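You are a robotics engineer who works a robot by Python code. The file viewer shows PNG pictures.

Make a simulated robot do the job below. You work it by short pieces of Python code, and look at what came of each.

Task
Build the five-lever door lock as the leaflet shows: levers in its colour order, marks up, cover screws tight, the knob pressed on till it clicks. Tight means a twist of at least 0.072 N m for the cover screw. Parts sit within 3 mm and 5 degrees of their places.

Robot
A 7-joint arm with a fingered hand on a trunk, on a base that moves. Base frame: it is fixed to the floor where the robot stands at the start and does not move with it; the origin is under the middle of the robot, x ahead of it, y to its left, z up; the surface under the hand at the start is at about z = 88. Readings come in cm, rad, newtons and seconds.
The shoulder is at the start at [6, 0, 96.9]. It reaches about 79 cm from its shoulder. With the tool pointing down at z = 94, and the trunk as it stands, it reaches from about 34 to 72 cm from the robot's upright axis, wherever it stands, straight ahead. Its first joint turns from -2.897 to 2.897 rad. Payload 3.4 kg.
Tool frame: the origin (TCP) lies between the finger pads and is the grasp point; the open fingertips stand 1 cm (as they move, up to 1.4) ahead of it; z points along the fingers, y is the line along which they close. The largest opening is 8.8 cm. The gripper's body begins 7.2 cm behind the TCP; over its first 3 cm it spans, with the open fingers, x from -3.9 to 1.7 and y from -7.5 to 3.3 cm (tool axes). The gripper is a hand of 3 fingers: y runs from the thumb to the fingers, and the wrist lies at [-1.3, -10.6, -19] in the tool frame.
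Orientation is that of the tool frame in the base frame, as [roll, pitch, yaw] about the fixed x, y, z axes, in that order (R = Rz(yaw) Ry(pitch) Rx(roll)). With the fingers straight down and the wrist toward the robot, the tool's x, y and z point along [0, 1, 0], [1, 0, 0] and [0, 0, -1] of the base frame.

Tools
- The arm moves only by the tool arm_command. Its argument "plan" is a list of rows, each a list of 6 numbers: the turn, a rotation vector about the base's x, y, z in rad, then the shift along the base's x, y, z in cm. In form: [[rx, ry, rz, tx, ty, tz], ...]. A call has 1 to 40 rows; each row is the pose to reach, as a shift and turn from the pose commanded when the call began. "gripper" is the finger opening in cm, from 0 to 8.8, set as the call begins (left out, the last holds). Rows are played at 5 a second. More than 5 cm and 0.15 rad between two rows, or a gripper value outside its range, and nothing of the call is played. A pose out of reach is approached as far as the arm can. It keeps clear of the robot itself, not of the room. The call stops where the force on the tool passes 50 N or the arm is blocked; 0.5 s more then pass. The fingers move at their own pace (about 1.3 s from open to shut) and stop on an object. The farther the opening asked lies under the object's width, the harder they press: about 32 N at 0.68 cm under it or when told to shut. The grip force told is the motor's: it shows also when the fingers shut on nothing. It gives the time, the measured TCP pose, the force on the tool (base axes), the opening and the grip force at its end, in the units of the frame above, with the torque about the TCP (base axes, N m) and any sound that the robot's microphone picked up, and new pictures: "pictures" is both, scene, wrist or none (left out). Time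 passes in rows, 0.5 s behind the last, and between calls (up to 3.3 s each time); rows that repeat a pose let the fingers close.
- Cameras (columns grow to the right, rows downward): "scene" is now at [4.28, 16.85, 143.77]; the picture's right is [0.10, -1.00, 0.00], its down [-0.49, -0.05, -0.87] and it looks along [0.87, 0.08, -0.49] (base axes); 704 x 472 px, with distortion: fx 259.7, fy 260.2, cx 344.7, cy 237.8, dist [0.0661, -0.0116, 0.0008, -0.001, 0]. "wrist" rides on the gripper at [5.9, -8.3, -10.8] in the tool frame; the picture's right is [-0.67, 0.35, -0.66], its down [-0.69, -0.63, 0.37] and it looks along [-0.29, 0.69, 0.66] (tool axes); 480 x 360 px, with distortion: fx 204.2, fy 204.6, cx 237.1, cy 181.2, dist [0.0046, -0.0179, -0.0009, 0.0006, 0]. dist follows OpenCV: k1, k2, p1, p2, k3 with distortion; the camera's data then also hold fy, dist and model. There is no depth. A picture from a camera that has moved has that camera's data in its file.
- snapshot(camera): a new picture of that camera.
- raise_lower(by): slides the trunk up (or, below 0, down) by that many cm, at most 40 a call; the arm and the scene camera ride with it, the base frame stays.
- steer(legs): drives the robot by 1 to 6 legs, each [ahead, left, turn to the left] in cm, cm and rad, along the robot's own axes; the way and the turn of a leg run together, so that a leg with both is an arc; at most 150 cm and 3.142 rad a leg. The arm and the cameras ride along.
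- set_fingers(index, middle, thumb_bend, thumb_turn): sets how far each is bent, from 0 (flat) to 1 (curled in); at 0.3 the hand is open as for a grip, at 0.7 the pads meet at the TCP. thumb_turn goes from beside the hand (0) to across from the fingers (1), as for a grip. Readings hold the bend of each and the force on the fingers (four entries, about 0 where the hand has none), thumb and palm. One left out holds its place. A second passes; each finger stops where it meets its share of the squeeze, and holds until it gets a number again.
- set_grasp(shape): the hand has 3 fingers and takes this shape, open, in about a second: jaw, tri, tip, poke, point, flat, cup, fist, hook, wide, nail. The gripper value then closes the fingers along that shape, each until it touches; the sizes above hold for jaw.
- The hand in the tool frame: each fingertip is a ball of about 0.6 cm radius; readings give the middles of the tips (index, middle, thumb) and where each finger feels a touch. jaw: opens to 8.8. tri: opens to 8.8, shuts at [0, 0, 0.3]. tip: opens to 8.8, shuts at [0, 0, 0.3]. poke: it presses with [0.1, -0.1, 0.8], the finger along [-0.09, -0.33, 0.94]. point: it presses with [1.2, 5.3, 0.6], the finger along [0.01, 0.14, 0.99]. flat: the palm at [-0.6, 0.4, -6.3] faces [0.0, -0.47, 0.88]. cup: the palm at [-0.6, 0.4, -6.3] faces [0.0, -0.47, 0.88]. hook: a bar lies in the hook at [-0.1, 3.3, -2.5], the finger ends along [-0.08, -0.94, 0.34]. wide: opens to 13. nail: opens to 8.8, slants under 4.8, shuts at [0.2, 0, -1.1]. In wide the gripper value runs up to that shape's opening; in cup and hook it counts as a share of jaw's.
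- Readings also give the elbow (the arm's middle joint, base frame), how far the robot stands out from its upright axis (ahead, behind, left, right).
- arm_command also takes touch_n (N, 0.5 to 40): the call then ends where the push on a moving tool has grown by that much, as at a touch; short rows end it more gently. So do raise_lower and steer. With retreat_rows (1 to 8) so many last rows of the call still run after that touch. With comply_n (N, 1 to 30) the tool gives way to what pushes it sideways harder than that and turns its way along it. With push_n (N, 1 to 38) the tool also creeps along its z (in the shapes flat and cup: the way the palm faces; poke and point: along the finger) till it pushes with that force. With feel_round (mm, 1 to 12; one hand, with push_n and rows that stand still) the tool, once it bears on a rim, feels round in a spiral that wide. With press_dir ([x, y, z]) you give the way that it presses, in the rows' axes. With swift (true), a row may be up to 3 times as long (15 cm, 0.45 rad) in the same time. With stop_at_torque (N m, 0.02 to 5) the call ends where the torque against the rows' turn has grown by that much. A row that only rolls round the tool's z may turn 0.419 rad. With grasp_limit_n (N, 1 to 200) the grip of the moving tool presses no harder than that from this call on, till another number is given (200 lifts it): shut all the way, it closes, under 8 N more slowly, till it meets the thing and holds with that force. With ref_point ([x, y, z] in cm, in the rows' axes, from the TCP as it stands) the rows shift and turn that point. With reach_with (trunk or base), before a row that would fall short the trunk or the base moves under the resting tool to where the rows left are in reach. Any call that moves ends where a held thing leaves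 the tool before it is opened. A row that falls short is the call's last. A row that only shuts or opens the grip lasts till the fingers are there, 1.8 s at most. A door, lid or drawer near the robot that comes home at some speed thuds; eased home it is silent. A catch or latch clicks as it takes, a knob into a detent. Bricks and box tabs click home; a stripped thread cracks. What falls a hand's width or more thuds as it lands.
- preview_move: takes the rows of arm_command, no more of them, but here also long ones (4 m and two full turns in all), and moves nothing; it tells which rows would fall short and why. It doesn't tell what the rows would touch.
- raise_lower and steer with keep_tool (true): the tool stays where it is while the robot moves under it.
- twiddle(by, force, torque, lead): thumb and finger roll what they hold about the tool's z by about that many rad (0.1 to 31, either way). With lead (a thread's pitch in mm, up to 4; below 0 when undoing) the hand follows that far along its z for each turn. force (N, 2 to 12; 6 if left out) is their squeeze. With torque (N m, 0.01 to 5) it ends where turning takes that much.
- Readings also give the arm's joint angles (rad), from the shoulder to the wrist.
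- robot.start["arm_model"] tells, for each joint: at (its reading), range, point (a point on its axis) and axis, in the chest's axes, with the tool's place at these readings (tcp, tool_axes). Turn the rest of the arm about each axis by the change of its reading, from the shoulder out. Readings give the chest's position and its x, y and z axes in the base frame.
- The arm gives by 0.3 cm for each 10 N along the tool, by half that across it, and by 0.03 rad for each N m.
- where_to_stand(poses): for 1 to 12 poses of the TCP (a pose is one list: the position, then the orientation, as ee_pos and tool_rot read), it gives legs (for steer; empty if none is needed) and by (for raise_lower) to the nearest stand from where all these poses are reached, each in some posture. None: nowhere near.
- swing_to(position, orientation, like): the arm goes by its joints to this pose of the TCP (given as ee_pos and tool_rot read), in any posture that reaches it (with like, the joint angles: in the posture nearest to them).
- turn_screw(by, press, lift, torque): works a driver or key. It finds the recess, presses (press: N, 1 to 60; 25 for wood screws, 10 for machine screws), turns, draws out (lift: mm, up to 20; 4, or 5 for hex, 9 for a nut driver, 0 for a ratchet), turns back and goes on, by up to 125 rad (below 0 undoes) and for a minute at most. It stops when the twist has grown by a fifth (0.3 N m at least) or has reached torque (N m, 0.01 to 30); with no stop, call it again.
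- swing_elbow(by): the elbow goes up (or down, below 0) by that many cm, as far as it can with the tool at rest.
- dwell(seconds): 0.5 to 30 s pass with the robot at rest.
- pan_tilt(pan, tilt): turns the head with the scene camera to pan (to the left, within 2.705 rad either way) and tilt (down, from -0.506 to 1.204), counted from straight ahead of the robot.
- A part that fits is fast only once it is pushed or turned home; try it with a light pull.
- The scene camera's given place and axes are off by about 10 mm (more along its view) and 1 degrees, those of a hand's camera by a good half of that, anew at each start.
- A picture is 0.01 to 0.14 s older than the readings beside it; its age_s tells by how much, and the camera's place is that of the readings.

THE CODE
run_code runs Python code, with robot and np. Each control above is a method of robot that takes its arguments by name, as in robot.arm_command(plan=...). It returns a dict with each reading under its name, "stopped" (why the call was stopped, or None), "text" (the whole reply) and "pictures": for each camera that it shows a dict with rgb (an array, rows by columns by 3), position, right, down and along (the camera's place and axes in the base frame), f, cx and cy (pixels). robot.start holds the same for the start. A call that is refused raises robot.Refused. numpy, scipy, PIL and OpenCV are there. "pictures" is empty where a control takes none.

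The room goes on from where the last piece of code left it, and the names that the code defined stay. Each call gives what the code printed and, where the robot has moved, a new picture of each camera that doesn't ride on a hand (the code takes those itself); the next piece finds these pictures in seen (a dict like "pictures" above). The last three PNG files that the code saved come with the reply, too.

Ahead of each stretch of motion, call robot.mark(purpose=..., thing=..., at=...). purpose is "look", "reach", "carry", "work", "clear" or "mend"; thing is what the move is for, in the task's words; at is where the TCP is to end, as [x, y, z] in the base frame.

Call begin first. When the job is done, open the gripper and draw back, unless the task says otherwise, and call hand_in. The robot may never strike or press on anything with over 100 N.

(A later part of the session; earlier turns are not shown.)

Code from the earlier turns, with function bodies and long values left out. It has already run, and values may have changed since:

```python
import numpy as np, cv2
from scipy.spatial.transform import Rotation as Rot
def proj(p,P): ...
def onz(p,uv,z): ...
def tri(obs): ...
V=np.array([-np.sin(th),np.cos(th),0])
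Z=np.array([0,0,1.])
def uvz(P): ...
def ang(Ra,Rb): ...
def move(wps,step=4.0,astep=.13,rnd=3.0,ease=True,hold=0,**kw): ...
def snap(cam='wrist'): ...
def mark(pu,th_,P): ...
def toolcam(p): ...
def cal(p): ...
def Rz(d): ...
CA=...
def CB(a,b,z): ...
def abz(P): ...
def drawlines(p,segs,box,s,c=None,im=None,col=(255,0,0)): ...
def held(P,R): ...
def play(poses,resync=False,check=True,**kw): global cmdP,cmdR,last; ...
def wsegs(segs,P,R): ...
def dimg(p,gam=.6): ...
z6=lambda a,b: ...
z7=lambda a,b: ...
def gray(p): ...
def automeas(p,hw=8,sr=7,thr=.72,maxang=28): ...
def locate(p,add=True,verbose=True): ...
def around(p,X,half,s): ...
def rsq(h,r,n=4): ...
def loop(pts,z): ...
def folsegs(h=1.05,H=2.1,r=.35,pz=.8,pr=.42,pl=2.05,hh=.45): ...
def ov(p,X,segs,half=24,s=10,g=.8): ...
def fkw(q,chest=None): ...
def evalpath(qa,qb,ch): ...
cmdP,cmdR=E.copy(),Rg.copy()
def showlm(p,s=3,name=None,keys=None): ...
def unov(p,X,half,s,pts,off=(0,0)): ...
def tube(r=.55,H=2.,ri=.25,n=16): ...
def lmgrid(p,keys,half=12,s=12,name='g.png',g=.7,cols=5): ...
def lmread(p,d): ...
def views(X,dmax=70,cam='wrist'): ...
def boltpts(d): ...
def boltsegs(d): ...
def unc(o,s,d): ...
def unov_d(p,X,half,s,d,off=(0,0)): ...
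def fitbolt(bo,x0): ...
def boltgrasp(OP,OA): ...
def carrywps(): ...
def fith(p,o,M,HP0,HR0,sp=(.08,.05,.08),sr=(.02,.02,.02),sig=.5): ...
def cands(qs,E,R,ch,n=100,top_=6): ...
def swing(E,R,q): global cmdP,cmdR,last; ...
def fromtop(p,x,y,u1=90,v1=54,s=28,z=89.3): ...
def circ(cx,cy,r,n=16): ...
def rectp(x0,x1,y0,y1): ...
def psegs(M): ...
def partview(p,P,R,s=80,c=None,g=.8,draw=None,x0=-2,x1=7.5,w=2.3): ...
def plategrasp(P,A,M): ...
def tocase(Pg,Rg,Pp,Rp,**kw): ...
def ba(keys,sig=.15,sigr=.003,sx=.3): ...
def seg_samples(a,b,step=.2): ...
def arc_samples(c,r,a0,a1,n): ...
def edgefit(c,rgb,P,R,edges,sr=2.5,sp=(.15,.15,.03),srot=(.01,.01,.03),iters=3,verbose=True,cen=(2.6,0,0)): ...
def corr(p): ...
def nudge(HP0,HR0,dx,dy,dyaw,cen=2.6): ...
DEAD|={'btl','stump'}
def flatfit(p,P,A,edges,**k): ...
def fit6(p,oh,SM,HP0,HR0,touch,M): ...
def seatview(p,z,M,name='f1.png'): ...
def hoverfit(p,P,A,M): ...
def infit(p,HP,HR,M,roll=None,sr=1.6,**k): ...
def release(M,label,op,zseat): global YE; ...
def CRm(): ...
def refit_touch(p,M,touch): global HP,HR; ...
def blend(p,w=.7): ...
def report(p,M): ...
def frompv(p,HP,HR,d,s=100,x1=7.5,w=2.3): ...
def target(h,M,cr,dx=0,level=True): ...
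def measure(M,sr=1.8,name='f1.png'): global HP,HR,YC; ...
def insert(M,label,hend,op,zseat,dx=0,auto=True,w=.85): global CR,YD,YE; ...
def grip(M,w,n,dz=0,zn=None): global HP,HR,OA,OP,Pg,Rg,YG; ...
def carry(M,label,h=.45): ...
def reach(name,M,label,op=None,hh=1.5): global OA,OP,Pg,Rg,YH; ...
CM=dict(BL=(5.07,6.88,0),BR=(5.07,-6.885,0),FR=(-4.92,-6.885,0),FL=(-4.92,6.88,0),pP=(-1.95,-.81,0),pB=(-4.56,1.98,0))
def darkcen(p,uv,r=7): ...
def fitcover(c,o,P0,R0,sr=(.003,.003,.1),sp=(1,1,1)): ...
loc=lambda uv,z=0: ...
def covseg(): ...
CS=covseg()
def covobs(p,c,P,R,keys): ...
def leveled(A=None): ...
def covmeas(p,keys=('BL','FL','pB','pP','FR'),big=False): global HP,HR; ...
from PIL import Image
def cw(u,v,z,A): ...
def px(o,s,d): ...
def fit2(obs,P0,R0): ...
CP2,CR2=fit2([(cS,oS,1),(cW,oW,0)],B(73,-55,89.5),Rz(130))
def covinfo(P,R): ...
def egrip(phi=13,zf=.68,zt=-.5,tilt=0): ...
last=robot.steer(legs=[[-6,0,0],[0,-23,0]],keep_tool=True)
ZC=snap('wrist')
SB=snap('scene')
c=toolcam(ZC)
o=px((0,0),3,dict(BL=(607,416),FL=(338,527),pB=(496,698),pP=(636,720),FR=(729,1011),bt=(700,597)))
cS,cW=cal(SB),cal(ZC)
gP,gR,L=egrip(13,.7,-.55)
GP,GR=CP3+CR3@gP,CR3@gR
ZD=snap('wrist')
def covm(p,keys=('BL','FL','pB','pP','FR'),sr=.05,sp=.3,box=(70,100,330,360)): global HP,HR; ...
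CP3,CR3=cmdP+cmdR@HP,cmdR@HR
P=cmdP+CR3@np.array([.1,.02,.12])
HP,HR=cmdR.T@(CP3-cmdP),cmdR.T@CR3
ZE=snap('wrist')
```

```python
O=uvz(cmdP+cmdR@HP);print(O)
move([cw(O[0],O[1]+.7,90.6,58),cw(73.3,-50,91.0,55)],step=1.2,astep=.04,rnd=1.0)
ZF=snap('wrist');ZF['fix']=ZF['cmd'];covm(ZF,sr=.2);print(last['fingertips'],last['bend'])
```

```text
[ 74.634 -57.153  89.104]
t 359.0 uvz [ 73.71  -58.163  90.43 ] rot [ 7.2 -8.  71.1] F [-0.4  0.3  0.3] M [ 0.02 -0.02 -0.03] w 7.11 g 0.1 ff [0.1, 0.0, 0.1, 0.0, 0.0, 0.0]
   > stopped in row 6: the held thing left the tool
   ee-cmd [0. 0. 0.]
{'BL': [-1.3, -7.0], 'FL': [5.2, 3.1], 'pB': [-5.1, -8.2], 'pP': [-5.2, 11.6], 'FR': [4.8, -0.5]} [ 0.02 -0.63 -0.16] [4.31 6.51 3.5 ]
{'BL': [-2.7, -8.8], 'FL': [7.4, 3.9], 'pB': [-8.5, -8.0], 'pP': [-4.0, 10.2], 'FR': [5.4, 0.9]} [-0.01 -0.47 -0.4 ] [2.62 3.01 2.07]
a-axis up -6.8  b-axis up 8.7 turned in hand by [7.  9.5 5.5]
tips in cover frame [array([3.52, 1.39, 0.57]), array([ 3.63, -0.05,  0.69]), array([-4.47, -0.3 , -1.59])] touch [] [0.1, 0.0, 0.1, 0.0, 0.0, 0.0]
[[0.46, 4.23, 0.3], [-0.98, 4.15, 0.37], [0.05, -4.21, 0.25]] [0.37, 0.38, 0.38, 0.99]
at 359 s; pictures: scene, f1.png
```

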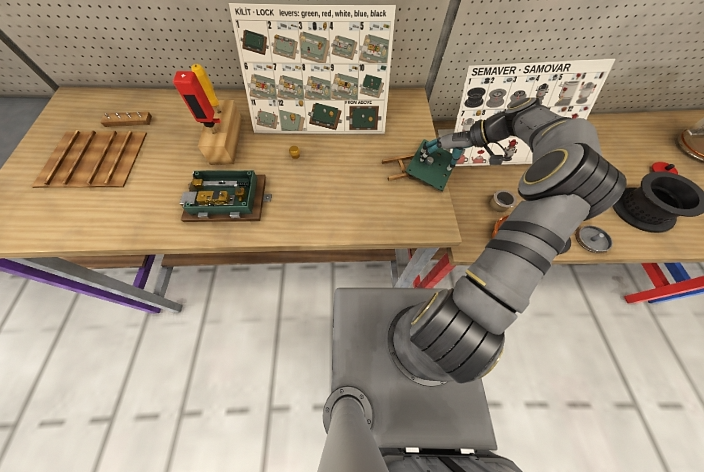

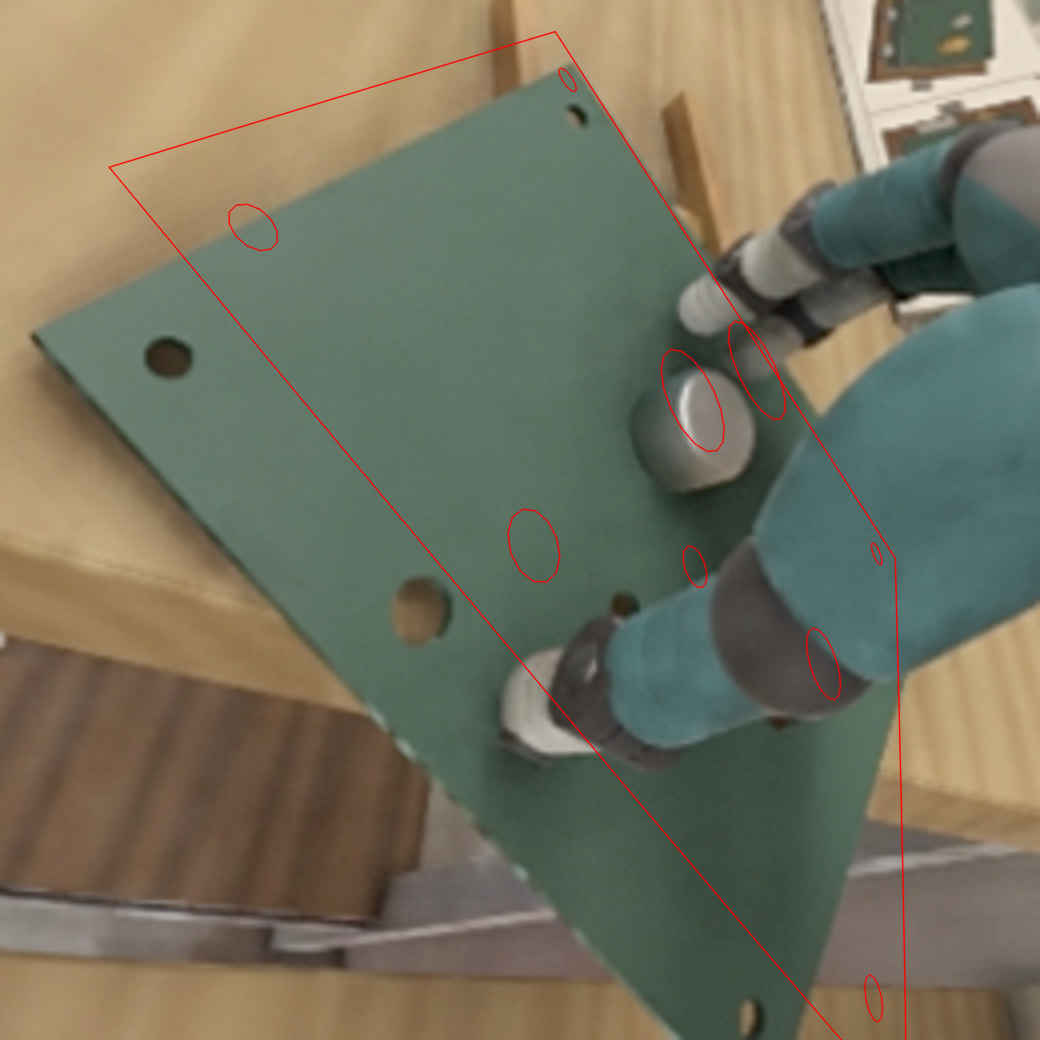

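```python
ZG=snap('wrist');ZG['fix']=ZG['cmd'];SC=snap('scene')
c=toolcam(ZG)
o=px((70,100),4,dict(BL=(576,116),FL=(169,358),pB=(422,611),FR=(752,1019),bt=(718,419)))
HP,HR=fitcover(c,o,cmdR.T@(CP3-cmdP),cmdR.T@CR3,sr=(.2,.2,.2),sp=(2,2,2))
CP4,CR4=cmdP+cmdR@HP,cmdR@HR;covinfo(CP4,CR4)
print('tips in cover frame',[np.round(HR.T@(np.array(t)-HP),2) for t in last['fingertips']])
Image.fromarray(drawlines(dimg(ZG,.8),wsegs(CS,HP,HR),(0,0,480,360),3,c=c)).save('c.png')
uv=proj(cal(SC),cmdP+[0,-1,0]).astype(int);print(uv)
Image.fromarray(SC['rgb'][uv[1]-45:uv[1]+45,uv[0]-65:uv[0]+45]).resize((1320,1080),Image.BICUBIC).save('b.png')
for k,v in px((70,100),4,dict(e1=(0,530),e2=(290,620),e3=(880,775),e4=(1035,812))).items(): print(k,uvz(onz(cal(ZG),v,88.03)))
print(last['text'])
```

```text
{'BL': [-0.0, 0.2], 'FL': [-0.3, -0.0], 'pB': [0.2, -0.2], 'FR': [-0.0, -0.2], 'bt': [0.3, 0.4]} [-0.34 -0.87  0.05] [ 0.59 -1.48  3.44]
origin [ 74.606 -57.959  88.997] a up 8.9 b up 5.4 yaw 61.1
  BL [ 70.517 -48.984  90.372]
  BR [ 84.44  -56.39   88.889]
  FR [ 78.751 -66.715  87.052]
  FL [ 64.828 -59.308  88.535]
  boss [ 74.843 -56.497  89.263]
tips in cover frame [array([3.71, 2.  , 1.14]), array([3.88, 0.57, 1.14]), array([-4.53,  0.13,  1.16])]
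[439 162]
e1 [ 65.569 -61.391  88.03 ]
e2 [ 69.036 -61.453  88.03 ]
e3 [ 82.424 -61.234  88.03 ]
e4 [ 89.428 -61.053  88.03 ]
time_s: 359.0
ee_pos: [82.69, -44.48, 90.43]
tool_rot: [2.967, -0.019, 2.992]
ft_force: [-0.4, 0.2, 0.3]
wrist_torque: [0.02, -0.02, -0.03]
width: 7.11
grip_force: 0.1
shape: wide
bend: [0.37, 0.38, 0.38, 0.99]
finger forces: [0.1, 0.0, 0.1, 0.0, 0.0, 0.0]
fingertips: [[0.46, 4.23, 0.3], [-0.98, 4.15, 0.37], [0.05, -4.21, 0.25]]
joint angles: [0.738, 1.007, 0.466, 1.129, 0.447, 1.232, -1.883]
elbow: [53.36, -53.89, 118.74]
joints allow a turn about the tool's z of: [3.84, -0.524]
trunk travel left (down, up): [-54.6, 4.4]
robot x, y, heading: [26.73, -42.95, 0.171]
stands out: [58.6, 26.3, 26.3, 29.8]
chest position: [26.78, -43.27, 107.14]
chest axes: [[0.9863, 0.165, 0.0], [-0.165, 0.9863, 0.0], [0.0, 0.0, 1.0]]
head pan, tilt: [0.002, 1.1]
stopped in row 6: the held thing left the tool; the commanded pose is now the measured one
at 359 s; pictures: c.png, b.png
```

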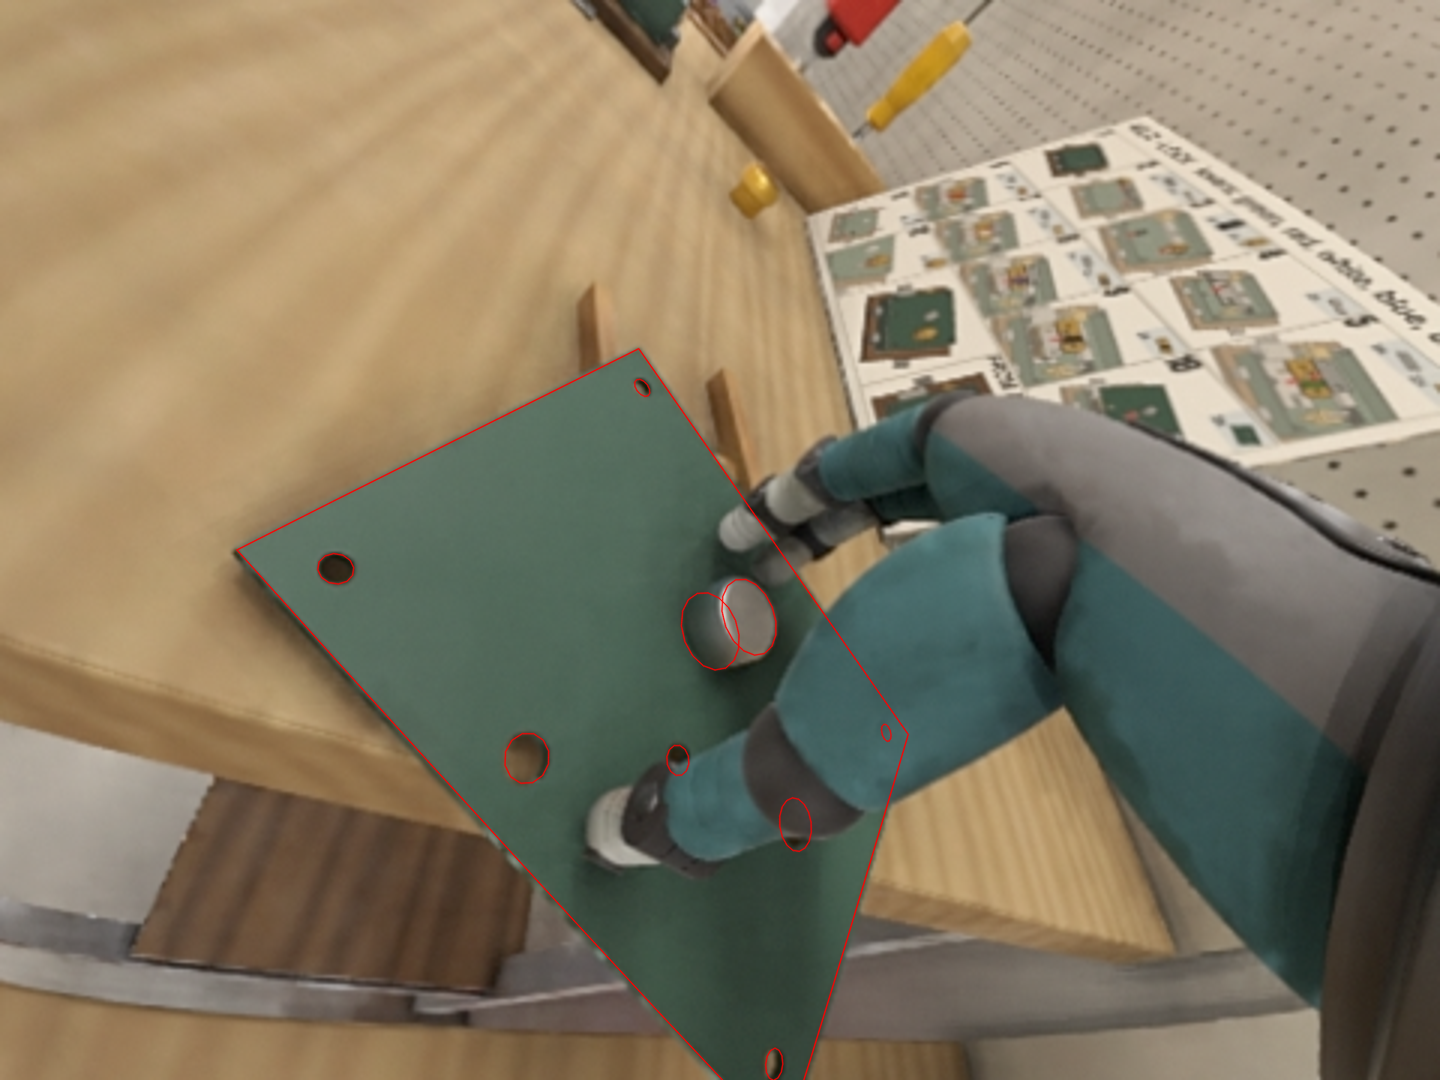

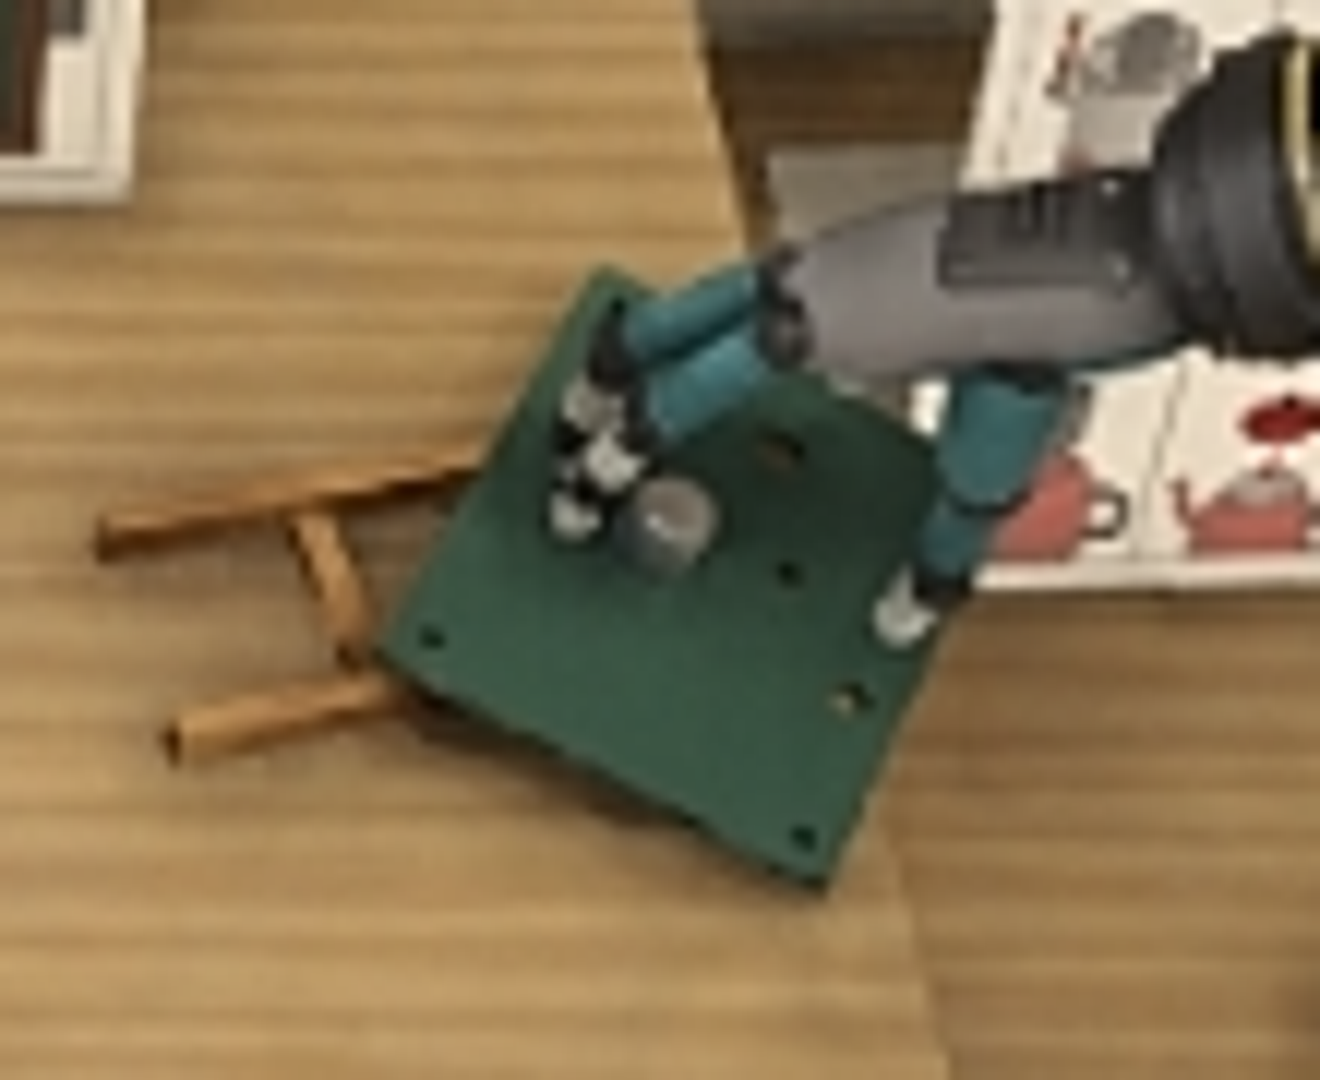

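```python
def bgrip(phi=19.5,pre=4,zf=.66,xb=-.03):
    d=np.array([np.cos(np.radians(phi)),np.sin(np.radians(phi)),0]);t=np.radians(pre)
    y=d*np.cos(t)-np.array([0,0,1])*np.sin(t);x=np.cross(y,[0,0,-1.]);x/=np.linalg.norm(x);R=np.c_[x,y,np.cross(x,y)]
    P=np.array([1.42,.5,0])-x*xb;P[2]=zf-(R@np.array([0,1.5,.3]))[2]
    P-=d*((R@np.array([0,0,.25]))@d)
    return P,R
gP,gR=bgrip();print(gP,gR,[gP+gR@np.array(t) for t in([.5,1.6,.3],[-.9,1.45,.3],[0,-1.67,.2])])
GP,GR=CP4+CR4@gP,CR4@gR
mark('mend','cover',GP)
move([(GP+CR4[:,2]*.55,GR)],step=1.2,astep=.08)
move([(GP+CR4[:,2]*.25,GR)],step=.15,ease=False,gripper=3.3,hold=1)
ZH=snap('wrist');ZH['fix']=ZH['cmd']
HP,HR=cmdR.T@(CP4-cmdP),cmdR.T@CR4
covm(ZH,keys=('BL','FL','pB','FR'),box=(60,100,320,360));print('boss in tool',HP+HR@np.array([1.42,.5,.75]),last['fingertips'])
```

```text
[1.426 0.534 1.064] [[-0.334  0.94  -0.066]
 [ 0.943  0.333 -0.023]
 [ 0.    -0.07  -0.998]] [array([2.744, 1.531, 0.653]), array([3.071, 0.162, 0.663]), array([-0.157, -0.027,  0.981])]
t 360.5 uvz [ 74.89  -56.655  90.85 ] rot [ 6.3 -3.8 81.1] F [-0.4 -0.6 -0.4] M [-0.02  0.01  0.02] w 7.11 g 0.1 ff [0.1, 0.1, 0.1, 0.0, 0.0, 0.0]
   ee-cmd [ 0.059  0.111 -0.005]
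t 361.8 uvz [ 74.865 -56.62   90.48 ] rot [ 6.3 -3.8 81.1] F [ 0.1 -0.   0.4] M [ 0.    0.02 -0.04] w 3.07 g 0.1 ff [0.0, 0.0, 0.0, 0.1, 0.0, 0.1]
   ee-cmd [ 0.037  0.091 -0.079]
{'BL': [0.0, 0.0], 'FL': [-0.1, 0.0], 'pB': [0.0, -0.0]} [-0.    0.01  0.09] [ 0.83 -0.3  -0.15]
{'BL': [0.0, 0.0], 'FL': [-0.0, 0.0], 'pB': [0.0, -0.0]} [-0.    0.01  0.03] [0.29 0.05 0.03]
a-axis up 9.1  b-axis up 6.5 turned in hand by [ 1.1 -0.3 -0.1]
tips in cover frame [array([3.15, 1.7 , 0.9 ]), array([3.78, 0.45, 0.95]), array([-0.58, -0.13,  1.43])] touch [] [0.0, 0.0, 0.0, 0.1, 0.0, 0.1]
boss in tool [-0.049  0.028  0.671] [[0.5, 2.04, 0.35], [-0.89, 2.21, 0.31], [0.02, -2.11, 0.16]]
at 362 s; pictures: scene, f1.png
```

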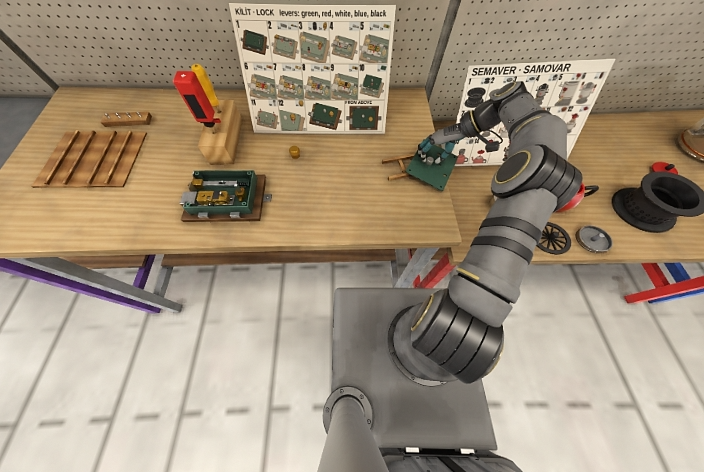

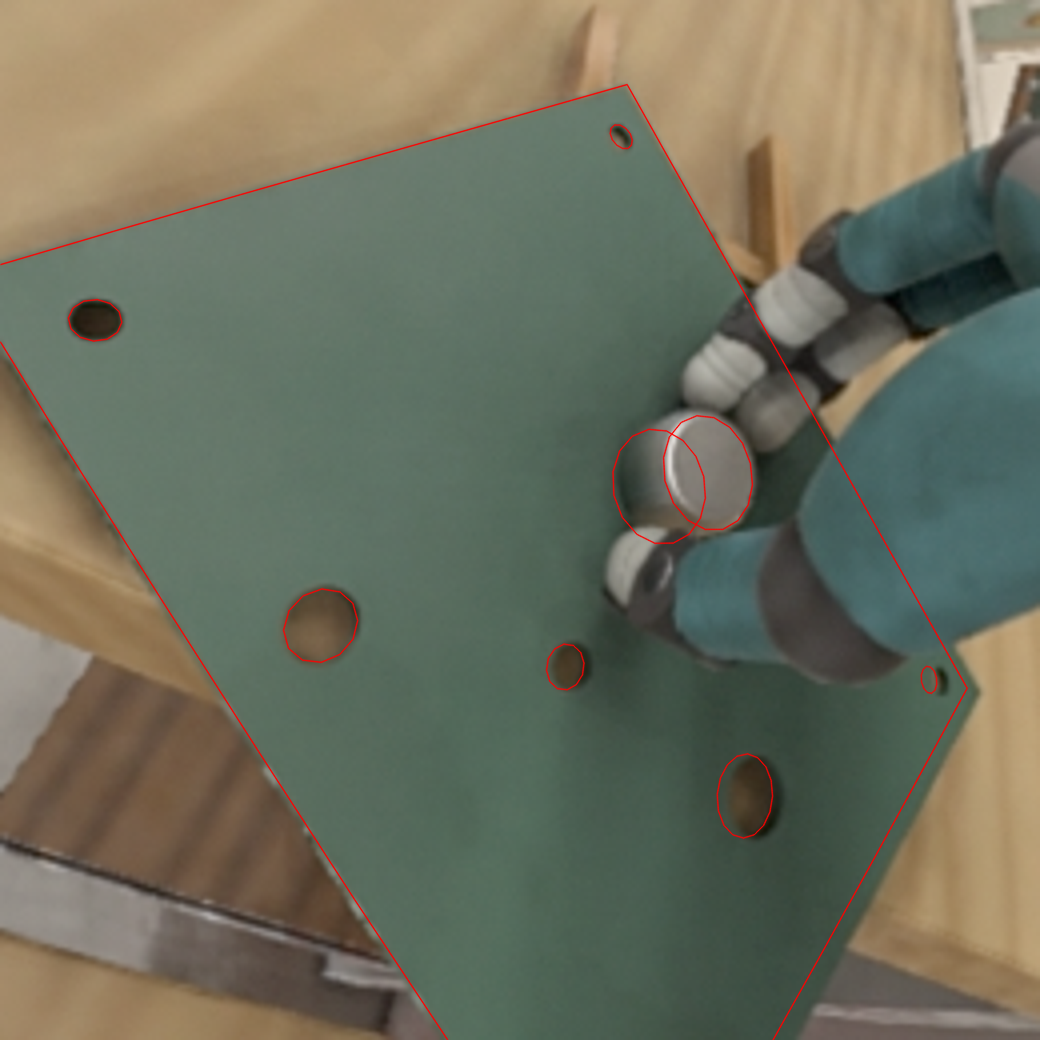

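```python
CM['BR']=np.array([5.07,-6.885,0])
covm(ZH,keys=('BL','FL','pB','pP','BR'),box=(60,100,320,360));print('boss in tool',HP+HR@np.array([1.42,.5,.75]))
CP4,CR4=cmdP+cmdR@HP,cmdR@HR
gP,gR=bgrip(pre=2,zf=.64,xb=0.0)
GP,GR=CP4+CR4@gP,CR4@gR;print(uvz(GP-cmdP),np.degrees(ang(GR,cmdR)))
move([(GP,GR)],step=.2,astep=.02,ease=False,touch_n=2)
print(last['fingertips'],last.get('touch'))
```

```text
{'BL': [-0.0, 0.0], 'FL': [-0.1, -0.2], 'pB': [0.7, -0.1], 'pP': [-0.8, 0.5], 'BR': [0.2, -0.2]} [ 0.   -0.02 -0.2 ] [-1.56  0.13 -0.03]
{'BL': [-0.0, 0.1], 'FL': [-0.1, -0.2], 'pB': [0.7, -0.1], 'pP': [-0.9, 0.5], 'BR': [0.3, -0.3]} [-0.   -0.   -0.01] [-0.01  0.08  0.01]
a-axis up 8.9  b-axis up 4.9 turned in hand by [-1.6  0.2 -0. ]
tips in cover frame [array([3.15, 1.68, 0.75]), array([3.78, 0.43, 0.77]), array([-0.57, -0.16,  1.22])] touch [] [0.0, 0.0, 0.0, 0.1, 0.0, 0.1]
boss in tool [-0.029  0.015  0.485]
[ 0.023  0.03  -0.241] 1.9466457680305194
t 362.6 uvz [ 74.887 -56.553  90.22 ] rot [ 7.  -5.5 80.7] F [0.2 0.1 0.6] M [ 0.03 -0.02  0.  ] w 3.28 g 0.0 ff [0.0, 1.0, 0.0, 0.1, 0.0, 0.0]
   > touch: [-, [-0.61, 2.14, 0.95], -]
   ee-cmd [ 0.036  0.128 -0.098]
[[0.54, 2.35, 0.27], [-0.91, 2.14, 0.4], [0.02, -2.38, 0.27]] [None, [-0.61, 2.14, 0.95], None]
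at 363 s; pictures: scene, f1.png
```

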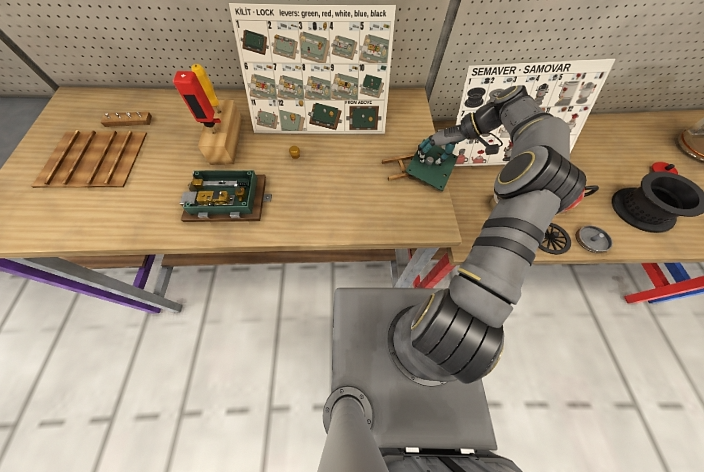

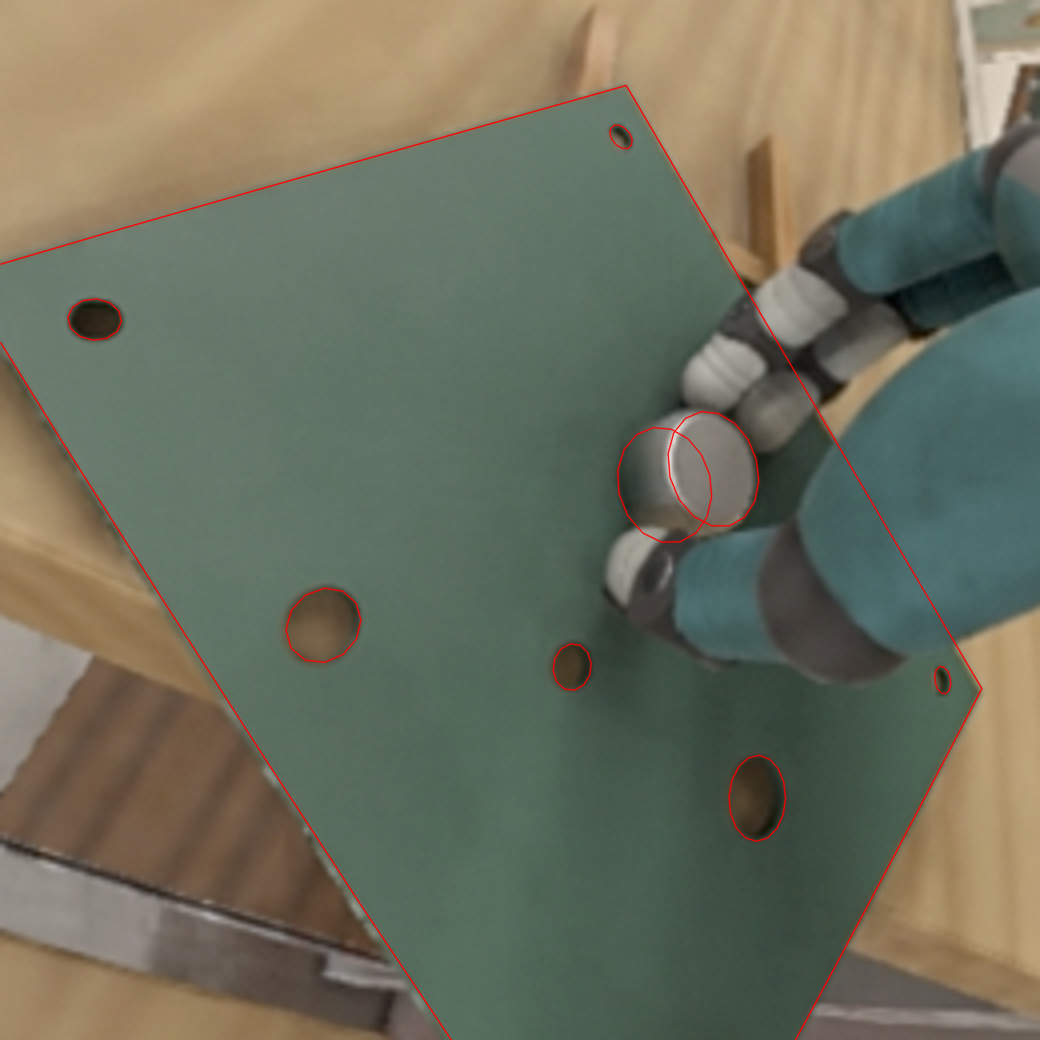

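```python
play([(cmdP,cmdR)]*4,gripper=.7,grasp_limit_n=14)
HP,HR=cmdR.T@(CP4-cmdP),cmdR.T@CR4
KK=('BL','FL','pB','pP','BR')
def chk(sr=.1):
    p=snap('wrist');p['fix']=p['cmd'];covm(p,keys=KK,sr=sr,box=(60,100,320,360));print('boss in tool',HP+HR@np.array([1.42,.5,.75]),last['fingertips'])
    print('tip angles',[round(np.degrees(np.arctan2(*(HR.T@(np.array(t)-HP)-[1.42,.5,0])[1::-1]))%360) for t in last['fingertips']]);return p
ZI=chk()
```

```text
t 364.1 uvz [ 74.908 -56.608  90.18 ] rot [ 6.9 -5.6 80.8] F [0.3 0.2 0.4] M [ 0.07 -0.01  0.01] w 1.4 g 13.7 ff [6.7, 6.4, 0.0, 0.0, 13.1, 0.0]
   > mean force: [0.03, 0.22, 0.83]
   > touch: [[0.42, 0.94, 0.3], [-0.72, 0.86, 0.48], [-0.04, -1.0, 0.22]]
   ee-cmd [ 0.057  0.074 -0.138]
{'BL': [0.0, 0.1], 'FL': [-0.1, -0.2], 'pB': [0.6, -0.2], 'pP': [-0.7, 0.6], 'BR': [0.2, -0.4]} [-0.06 -0.08  0.02] [ 0.54 -0.05 -0.29]
{'BL': [-0.0, 0.1], 'FL': [-0.1, -0.2], 'pB': [0.6, -0.2], 'pP': [-0.8, 0.7], 'BR': [0.3, -0.4]} [-0.    0.   -0.01] [-0.03  0.07  0.02]
a-axis up 8.8  b-axis up 5.5 turned in hand by [ 0.5  0.  -0.3]
tips in cover frame [array([2.45, 1.64, 0.61]), array([2.99, 0.06, 0.55]), array([0.17, 0.23, 0.8 ])] touch [array([2.21, 1.31, 0.66]), array([2.52, 0.2 , 0.49]), array([0.55, 0.22, 0.82])] [6.7, 6.4, 0.0, 0.0, 13.1, 0.0]
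boss in tool [-0.073 -0.083  0.253] [[0.65, 1.27, 0.34], [-1.01, 1.25, 0.41], [0.09, -1.35, 0.25]]
tip angles [48, 344, 192]
at 364 s; pictures: scene, f1.png
```

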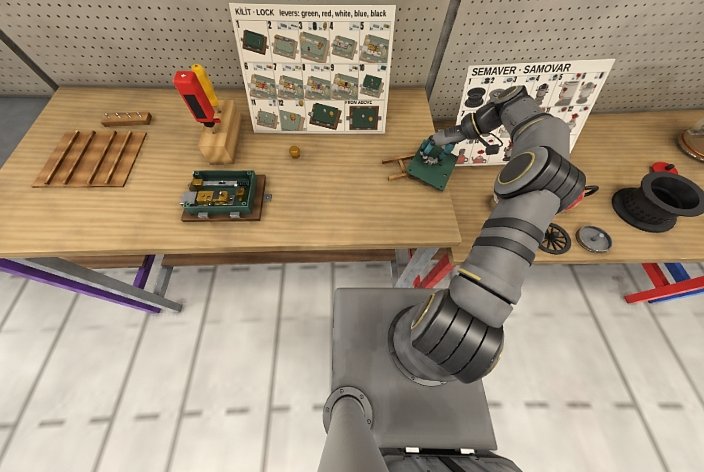

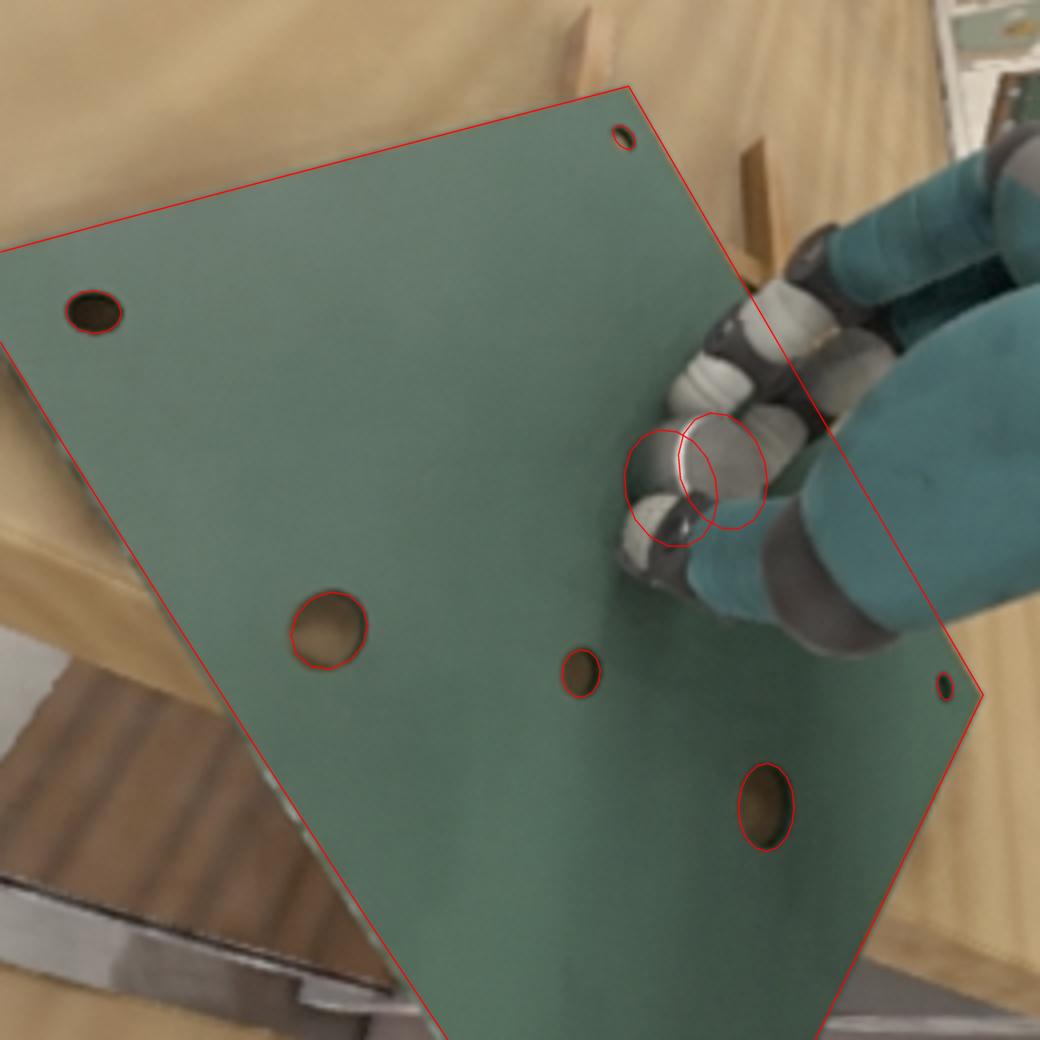

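```python
Pc,Rcv=cmdP+cmdR@HP,cmdR@HR;O=uvz(Pc);print(O)
w1=held(Pc+V*2.6+Z*.55,Rcv)
move([w1,cw(73.8,-50.5,89.85,61)],step=.9,astep=.045,rnd=1.0)
ZJ=chk()
```

```text
[ 74.652 -58.063  89.05 ]
t 367.3 uvz [ 74.109 -48.699  90.84 ] rot [-1.9  1.4 80.9] F [-0.4 -0.  -4.9] M [ 0.07 -0.03  0.02] w 1.31 g 13.9 ff [6.7, 5.7, 0.0, 0.0, 13.2, 0.1]
   > touch: [[0.48, 0.97, 0.24], [-0.82, 1.03, 0.46], [0.03, -1.01, 0.16]]
   ee-cmd [ 0.117  0.213 -0.009]
{'BL': [0.2, 0.2], 'FL': [-0.3, -0.1], 'pB': [0.4, -0.2], 'pP': [-0.4, 0.2], 'BR': [0.1, -0.2]} [-0.04 -0.01  0.09] [ 1.8  -0.71  1.19]
{'BL': [0.2, 0.2], 'FL': [-0.2, -0.1], 'pB': [0.5, -0.2], 'pP': [-0.4, 0.3], 'BR': [0.1, -0.2]} [-0.  0. -0.] [-0.01  0.01  0.01]
a-axis up 0.7  b-axis up 1.8 turned in hand by [ 1.8 -0.7  1.2]
tips in cover frame [array([2.52, 1.62, 0.75]), array([3.  , 0.06, 0.6 ]), array([0.19, 0.16, 0.91])] touch [array([2.27, 1.39, 0.74]), array([2.73, 0.17, 0.56]), array([0.54, 0.34, 0.95])] [6.7, 5.7, 0.0, 0.0, 13.2, 0.1]
boss in tool [-0.097 -0.115  0.31 ] [[0.61, 1.28, 0.2], [-1.01, 1.25, 0.41], [-0.03, -1.4, 0.22]]
tip angles [45, 345, 195]
at 367 s; pictures: scene, f1.png
```

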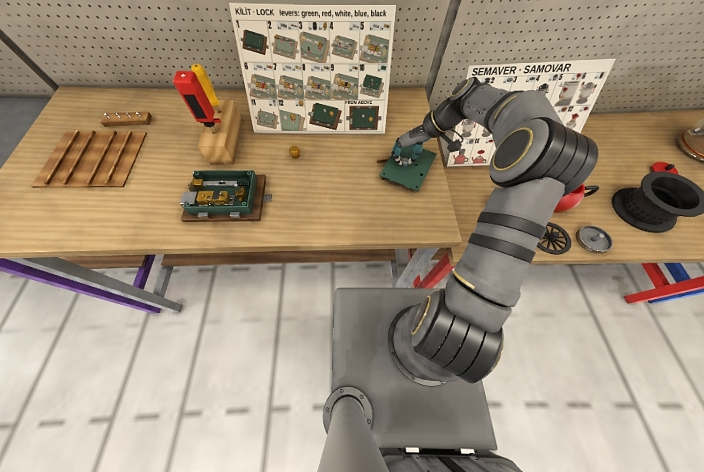

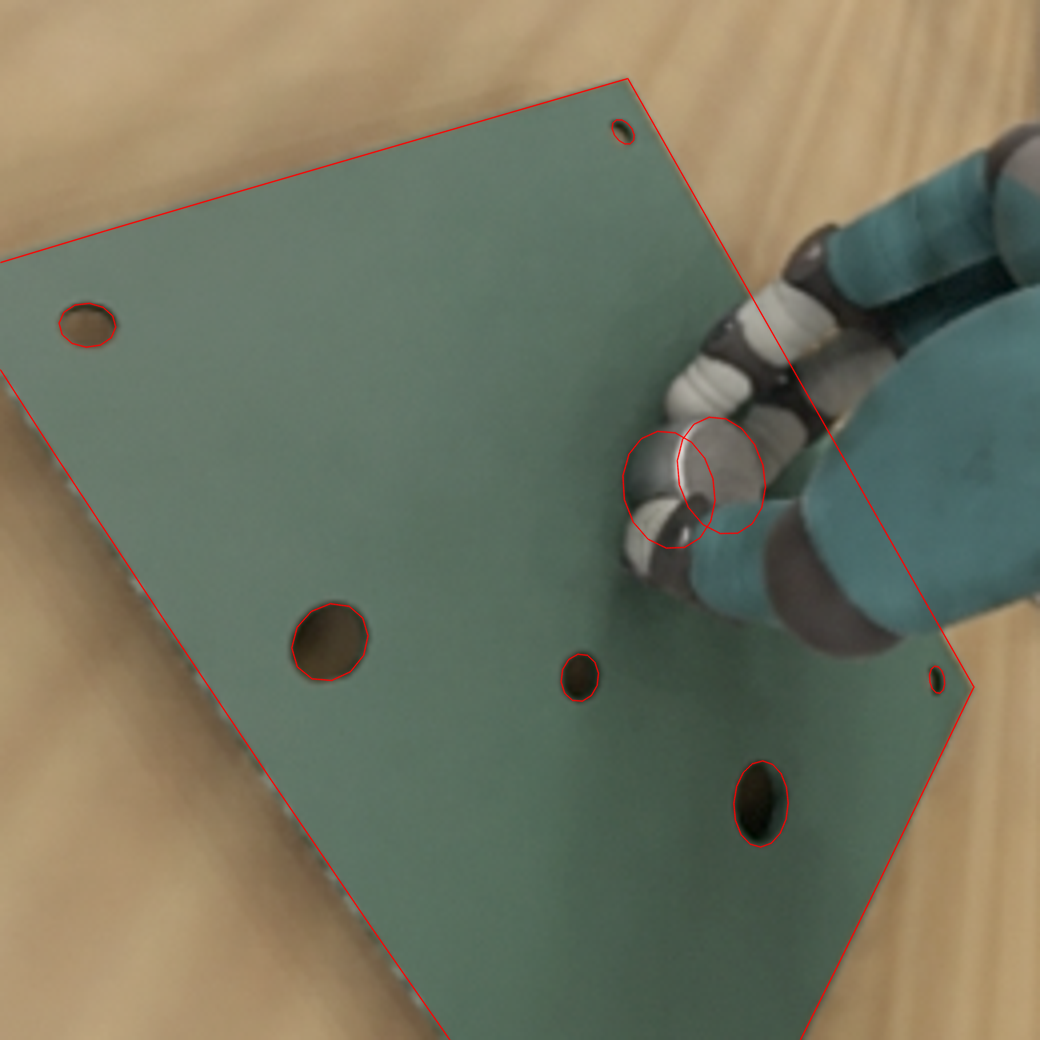

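```python
mark('carry','cover',held(CB(0,0,93.13),Rz(CA))[0])
move([cw(72.3,-46,90.4,54),cw(64.5,-23,90.4,8)],step=2.6,astep=.085,rnd=3.0)
ZK=chk()
```

```text
t 371.3 uvz [ 65.894 -22.098  91.47 ] rot [-2.9  2.6 26.4] F [-0.7 -0.2 -4. ] M [-0.   -0.02  0.01] w 1.35 g 13.8 ff [9.0, 7.3, 0.1, 0.1, 13.7, 0.0]
   > touch: [[0.25, 1.02, 0.33], [-0.78, 0.85, 0.37], [-0.02, -1.13, 0.19]]
   ee-cmd [-0.014  0.053  0.021]
{'BL': [0.1, 0.1], 'FL': [-0.1, -0.0], 'pB': [0.3, -0.2], 'pP': [-0.3, 0.3], 'BR': [0.1, -0.1]} [ 0.02 -0.    0.06] [ 0.94 -1.1  -1.6 ]
{'BL': [0.1, 0.1], 'FL': [-0.1, -0.0], 'pB': [0.3, -0.2], 'pP': [-0.3, 0.3], 'BR': [0.1, -0.1]} [-0.  0.  0.] [ 0.   -0.01 -0.  ]
a-axis up 1.1  b-axis up 1.0 turned in hand by [ 0.9 -1.1 -1.6]
tips in cover frame [array([2.59, 1.5 , 0.63]), array([2.88, 0.21, 0.57]), array([0.22, 0.16, 0.97])] touch [array([2.38, 1.25, 0.65]), array([2.57, 0.22, 0.67]), array([0.47, 0.27, 0.98])] [9.0, 7.3, 0.1, 0.1, 13.7, 0.0]
boss in tool [-0.123 -0.14   0.341] [[0.41, 1.31, 0.32], [-0.89, 1.14, 0.45], [-0.03, -1.4, 0.22]]
tip angles [40, 349, 196]
at 371 s; pictures: scene, f1.png
```

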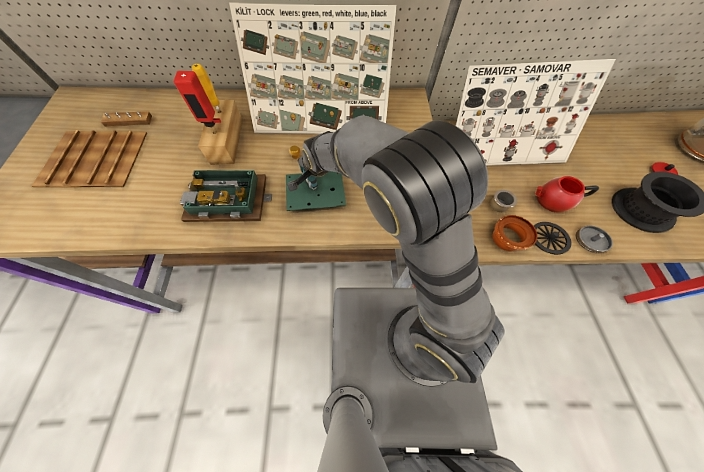

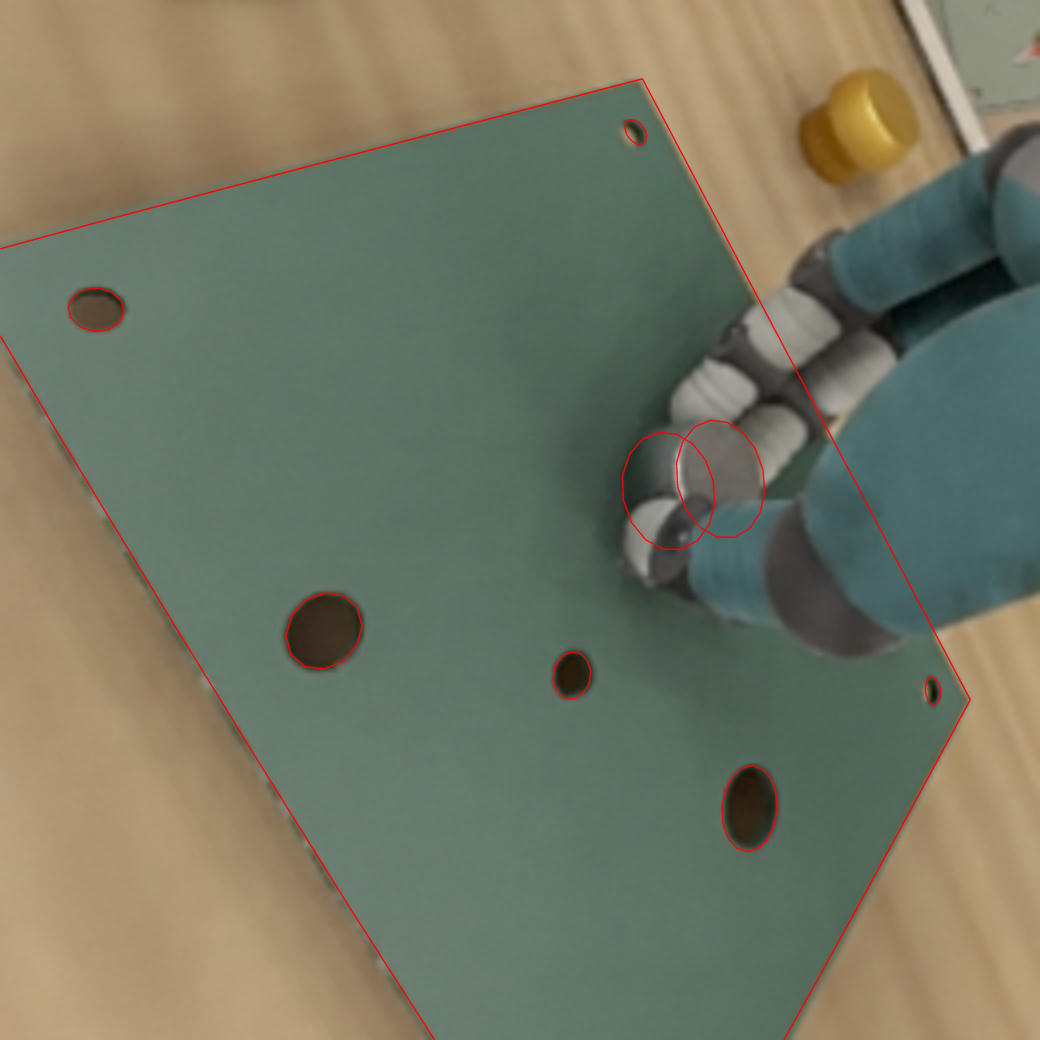

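```python
move([cw(64,-18.5,95.9,5),held(CB(0,-1.5,95.9),Rz(CA)),held(CB(0,0,95.45),Rz(CA))],step=2.4,astep=.085,rnd=2.5)
ZL=chk()
DEAD|={'bBL','bBR','bFR','bFL','pinL','pinP','post','pinB','wMa','wMb','wMc','wMd','wFa','wFb','wFc','wFd','wBa','wBb','caseFR'}
Image.fromarray(dimg(ZL,.8)['rgb']).resize((1440,1080),Image.LANCZOS).save('a.png')
g=locate(ZL,add=False)
showlm(ZL,3,'b.png')
```

```text
t 374.5 uvz [64.413  2.675 96.37 ] rot [-3.5  4.2 20.8] F [-0.1 -0.3 -3.8] M [ 0.03 -0.06  0.02] w 1.25 g 14.2 ff [7.4, 7.6, 0.0, 0.0, 12.6, 0.0]
   > touch: [[0.37, 0.88, 0.27], [-0.73, 1.0, 0.35], [-0.15, -1.0, 0.26]]
   ee-cmd [-0.13   0.249 -0.152]
{'BL': [-2.2, -5.1], 'FL': [-0.2, 3.7], 'pB': [-0.1, -4.6], 'pP': [3.3, 0.5], 'BR': [-2.0, 6.0]} [ 0.25 -0.38 -1.05] [1.75 8.45 2.59]
{'BL': [-1.4, -3.9], 'FL': [-0.5, 3.3], 'pB': [-0.6, -4.4], 'pP': [3.8, 0.7], 'BR': [-2.0, 4.8]} [ 0.1  -0.07 -0.12] [-0.88  1.51  0.68]
a-axis up -9.9  b-axis up 1.2 turned in hand by [0.9 9.9 3.4]
tips in cover frame [array([3.06, 1.12, 0.03]), array([ 3.57, -0.19,  0.09]), array([ 0.69, -0.27, -0.21])] touch [array([ 2.78,  0.9 , -0.01]), array([ 3.21, -0.12,  0.05]), array([ 1.13, -0.13, -0.08])] [7.4, 7.6, 0.0, 0.0, 12.6, 0.0]
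boss in tool [ 0.281 -0.475 -0.589] [[0.5, 1.21, 0.24], [-0.9, 1.33, 0.35], [-0.14, -1.47, 0.35]]
tip angles [21, 342, 226]
few landmarks ['stFLt']
at 375 s; pictures: scene, f1.png, a.png, b.png
```

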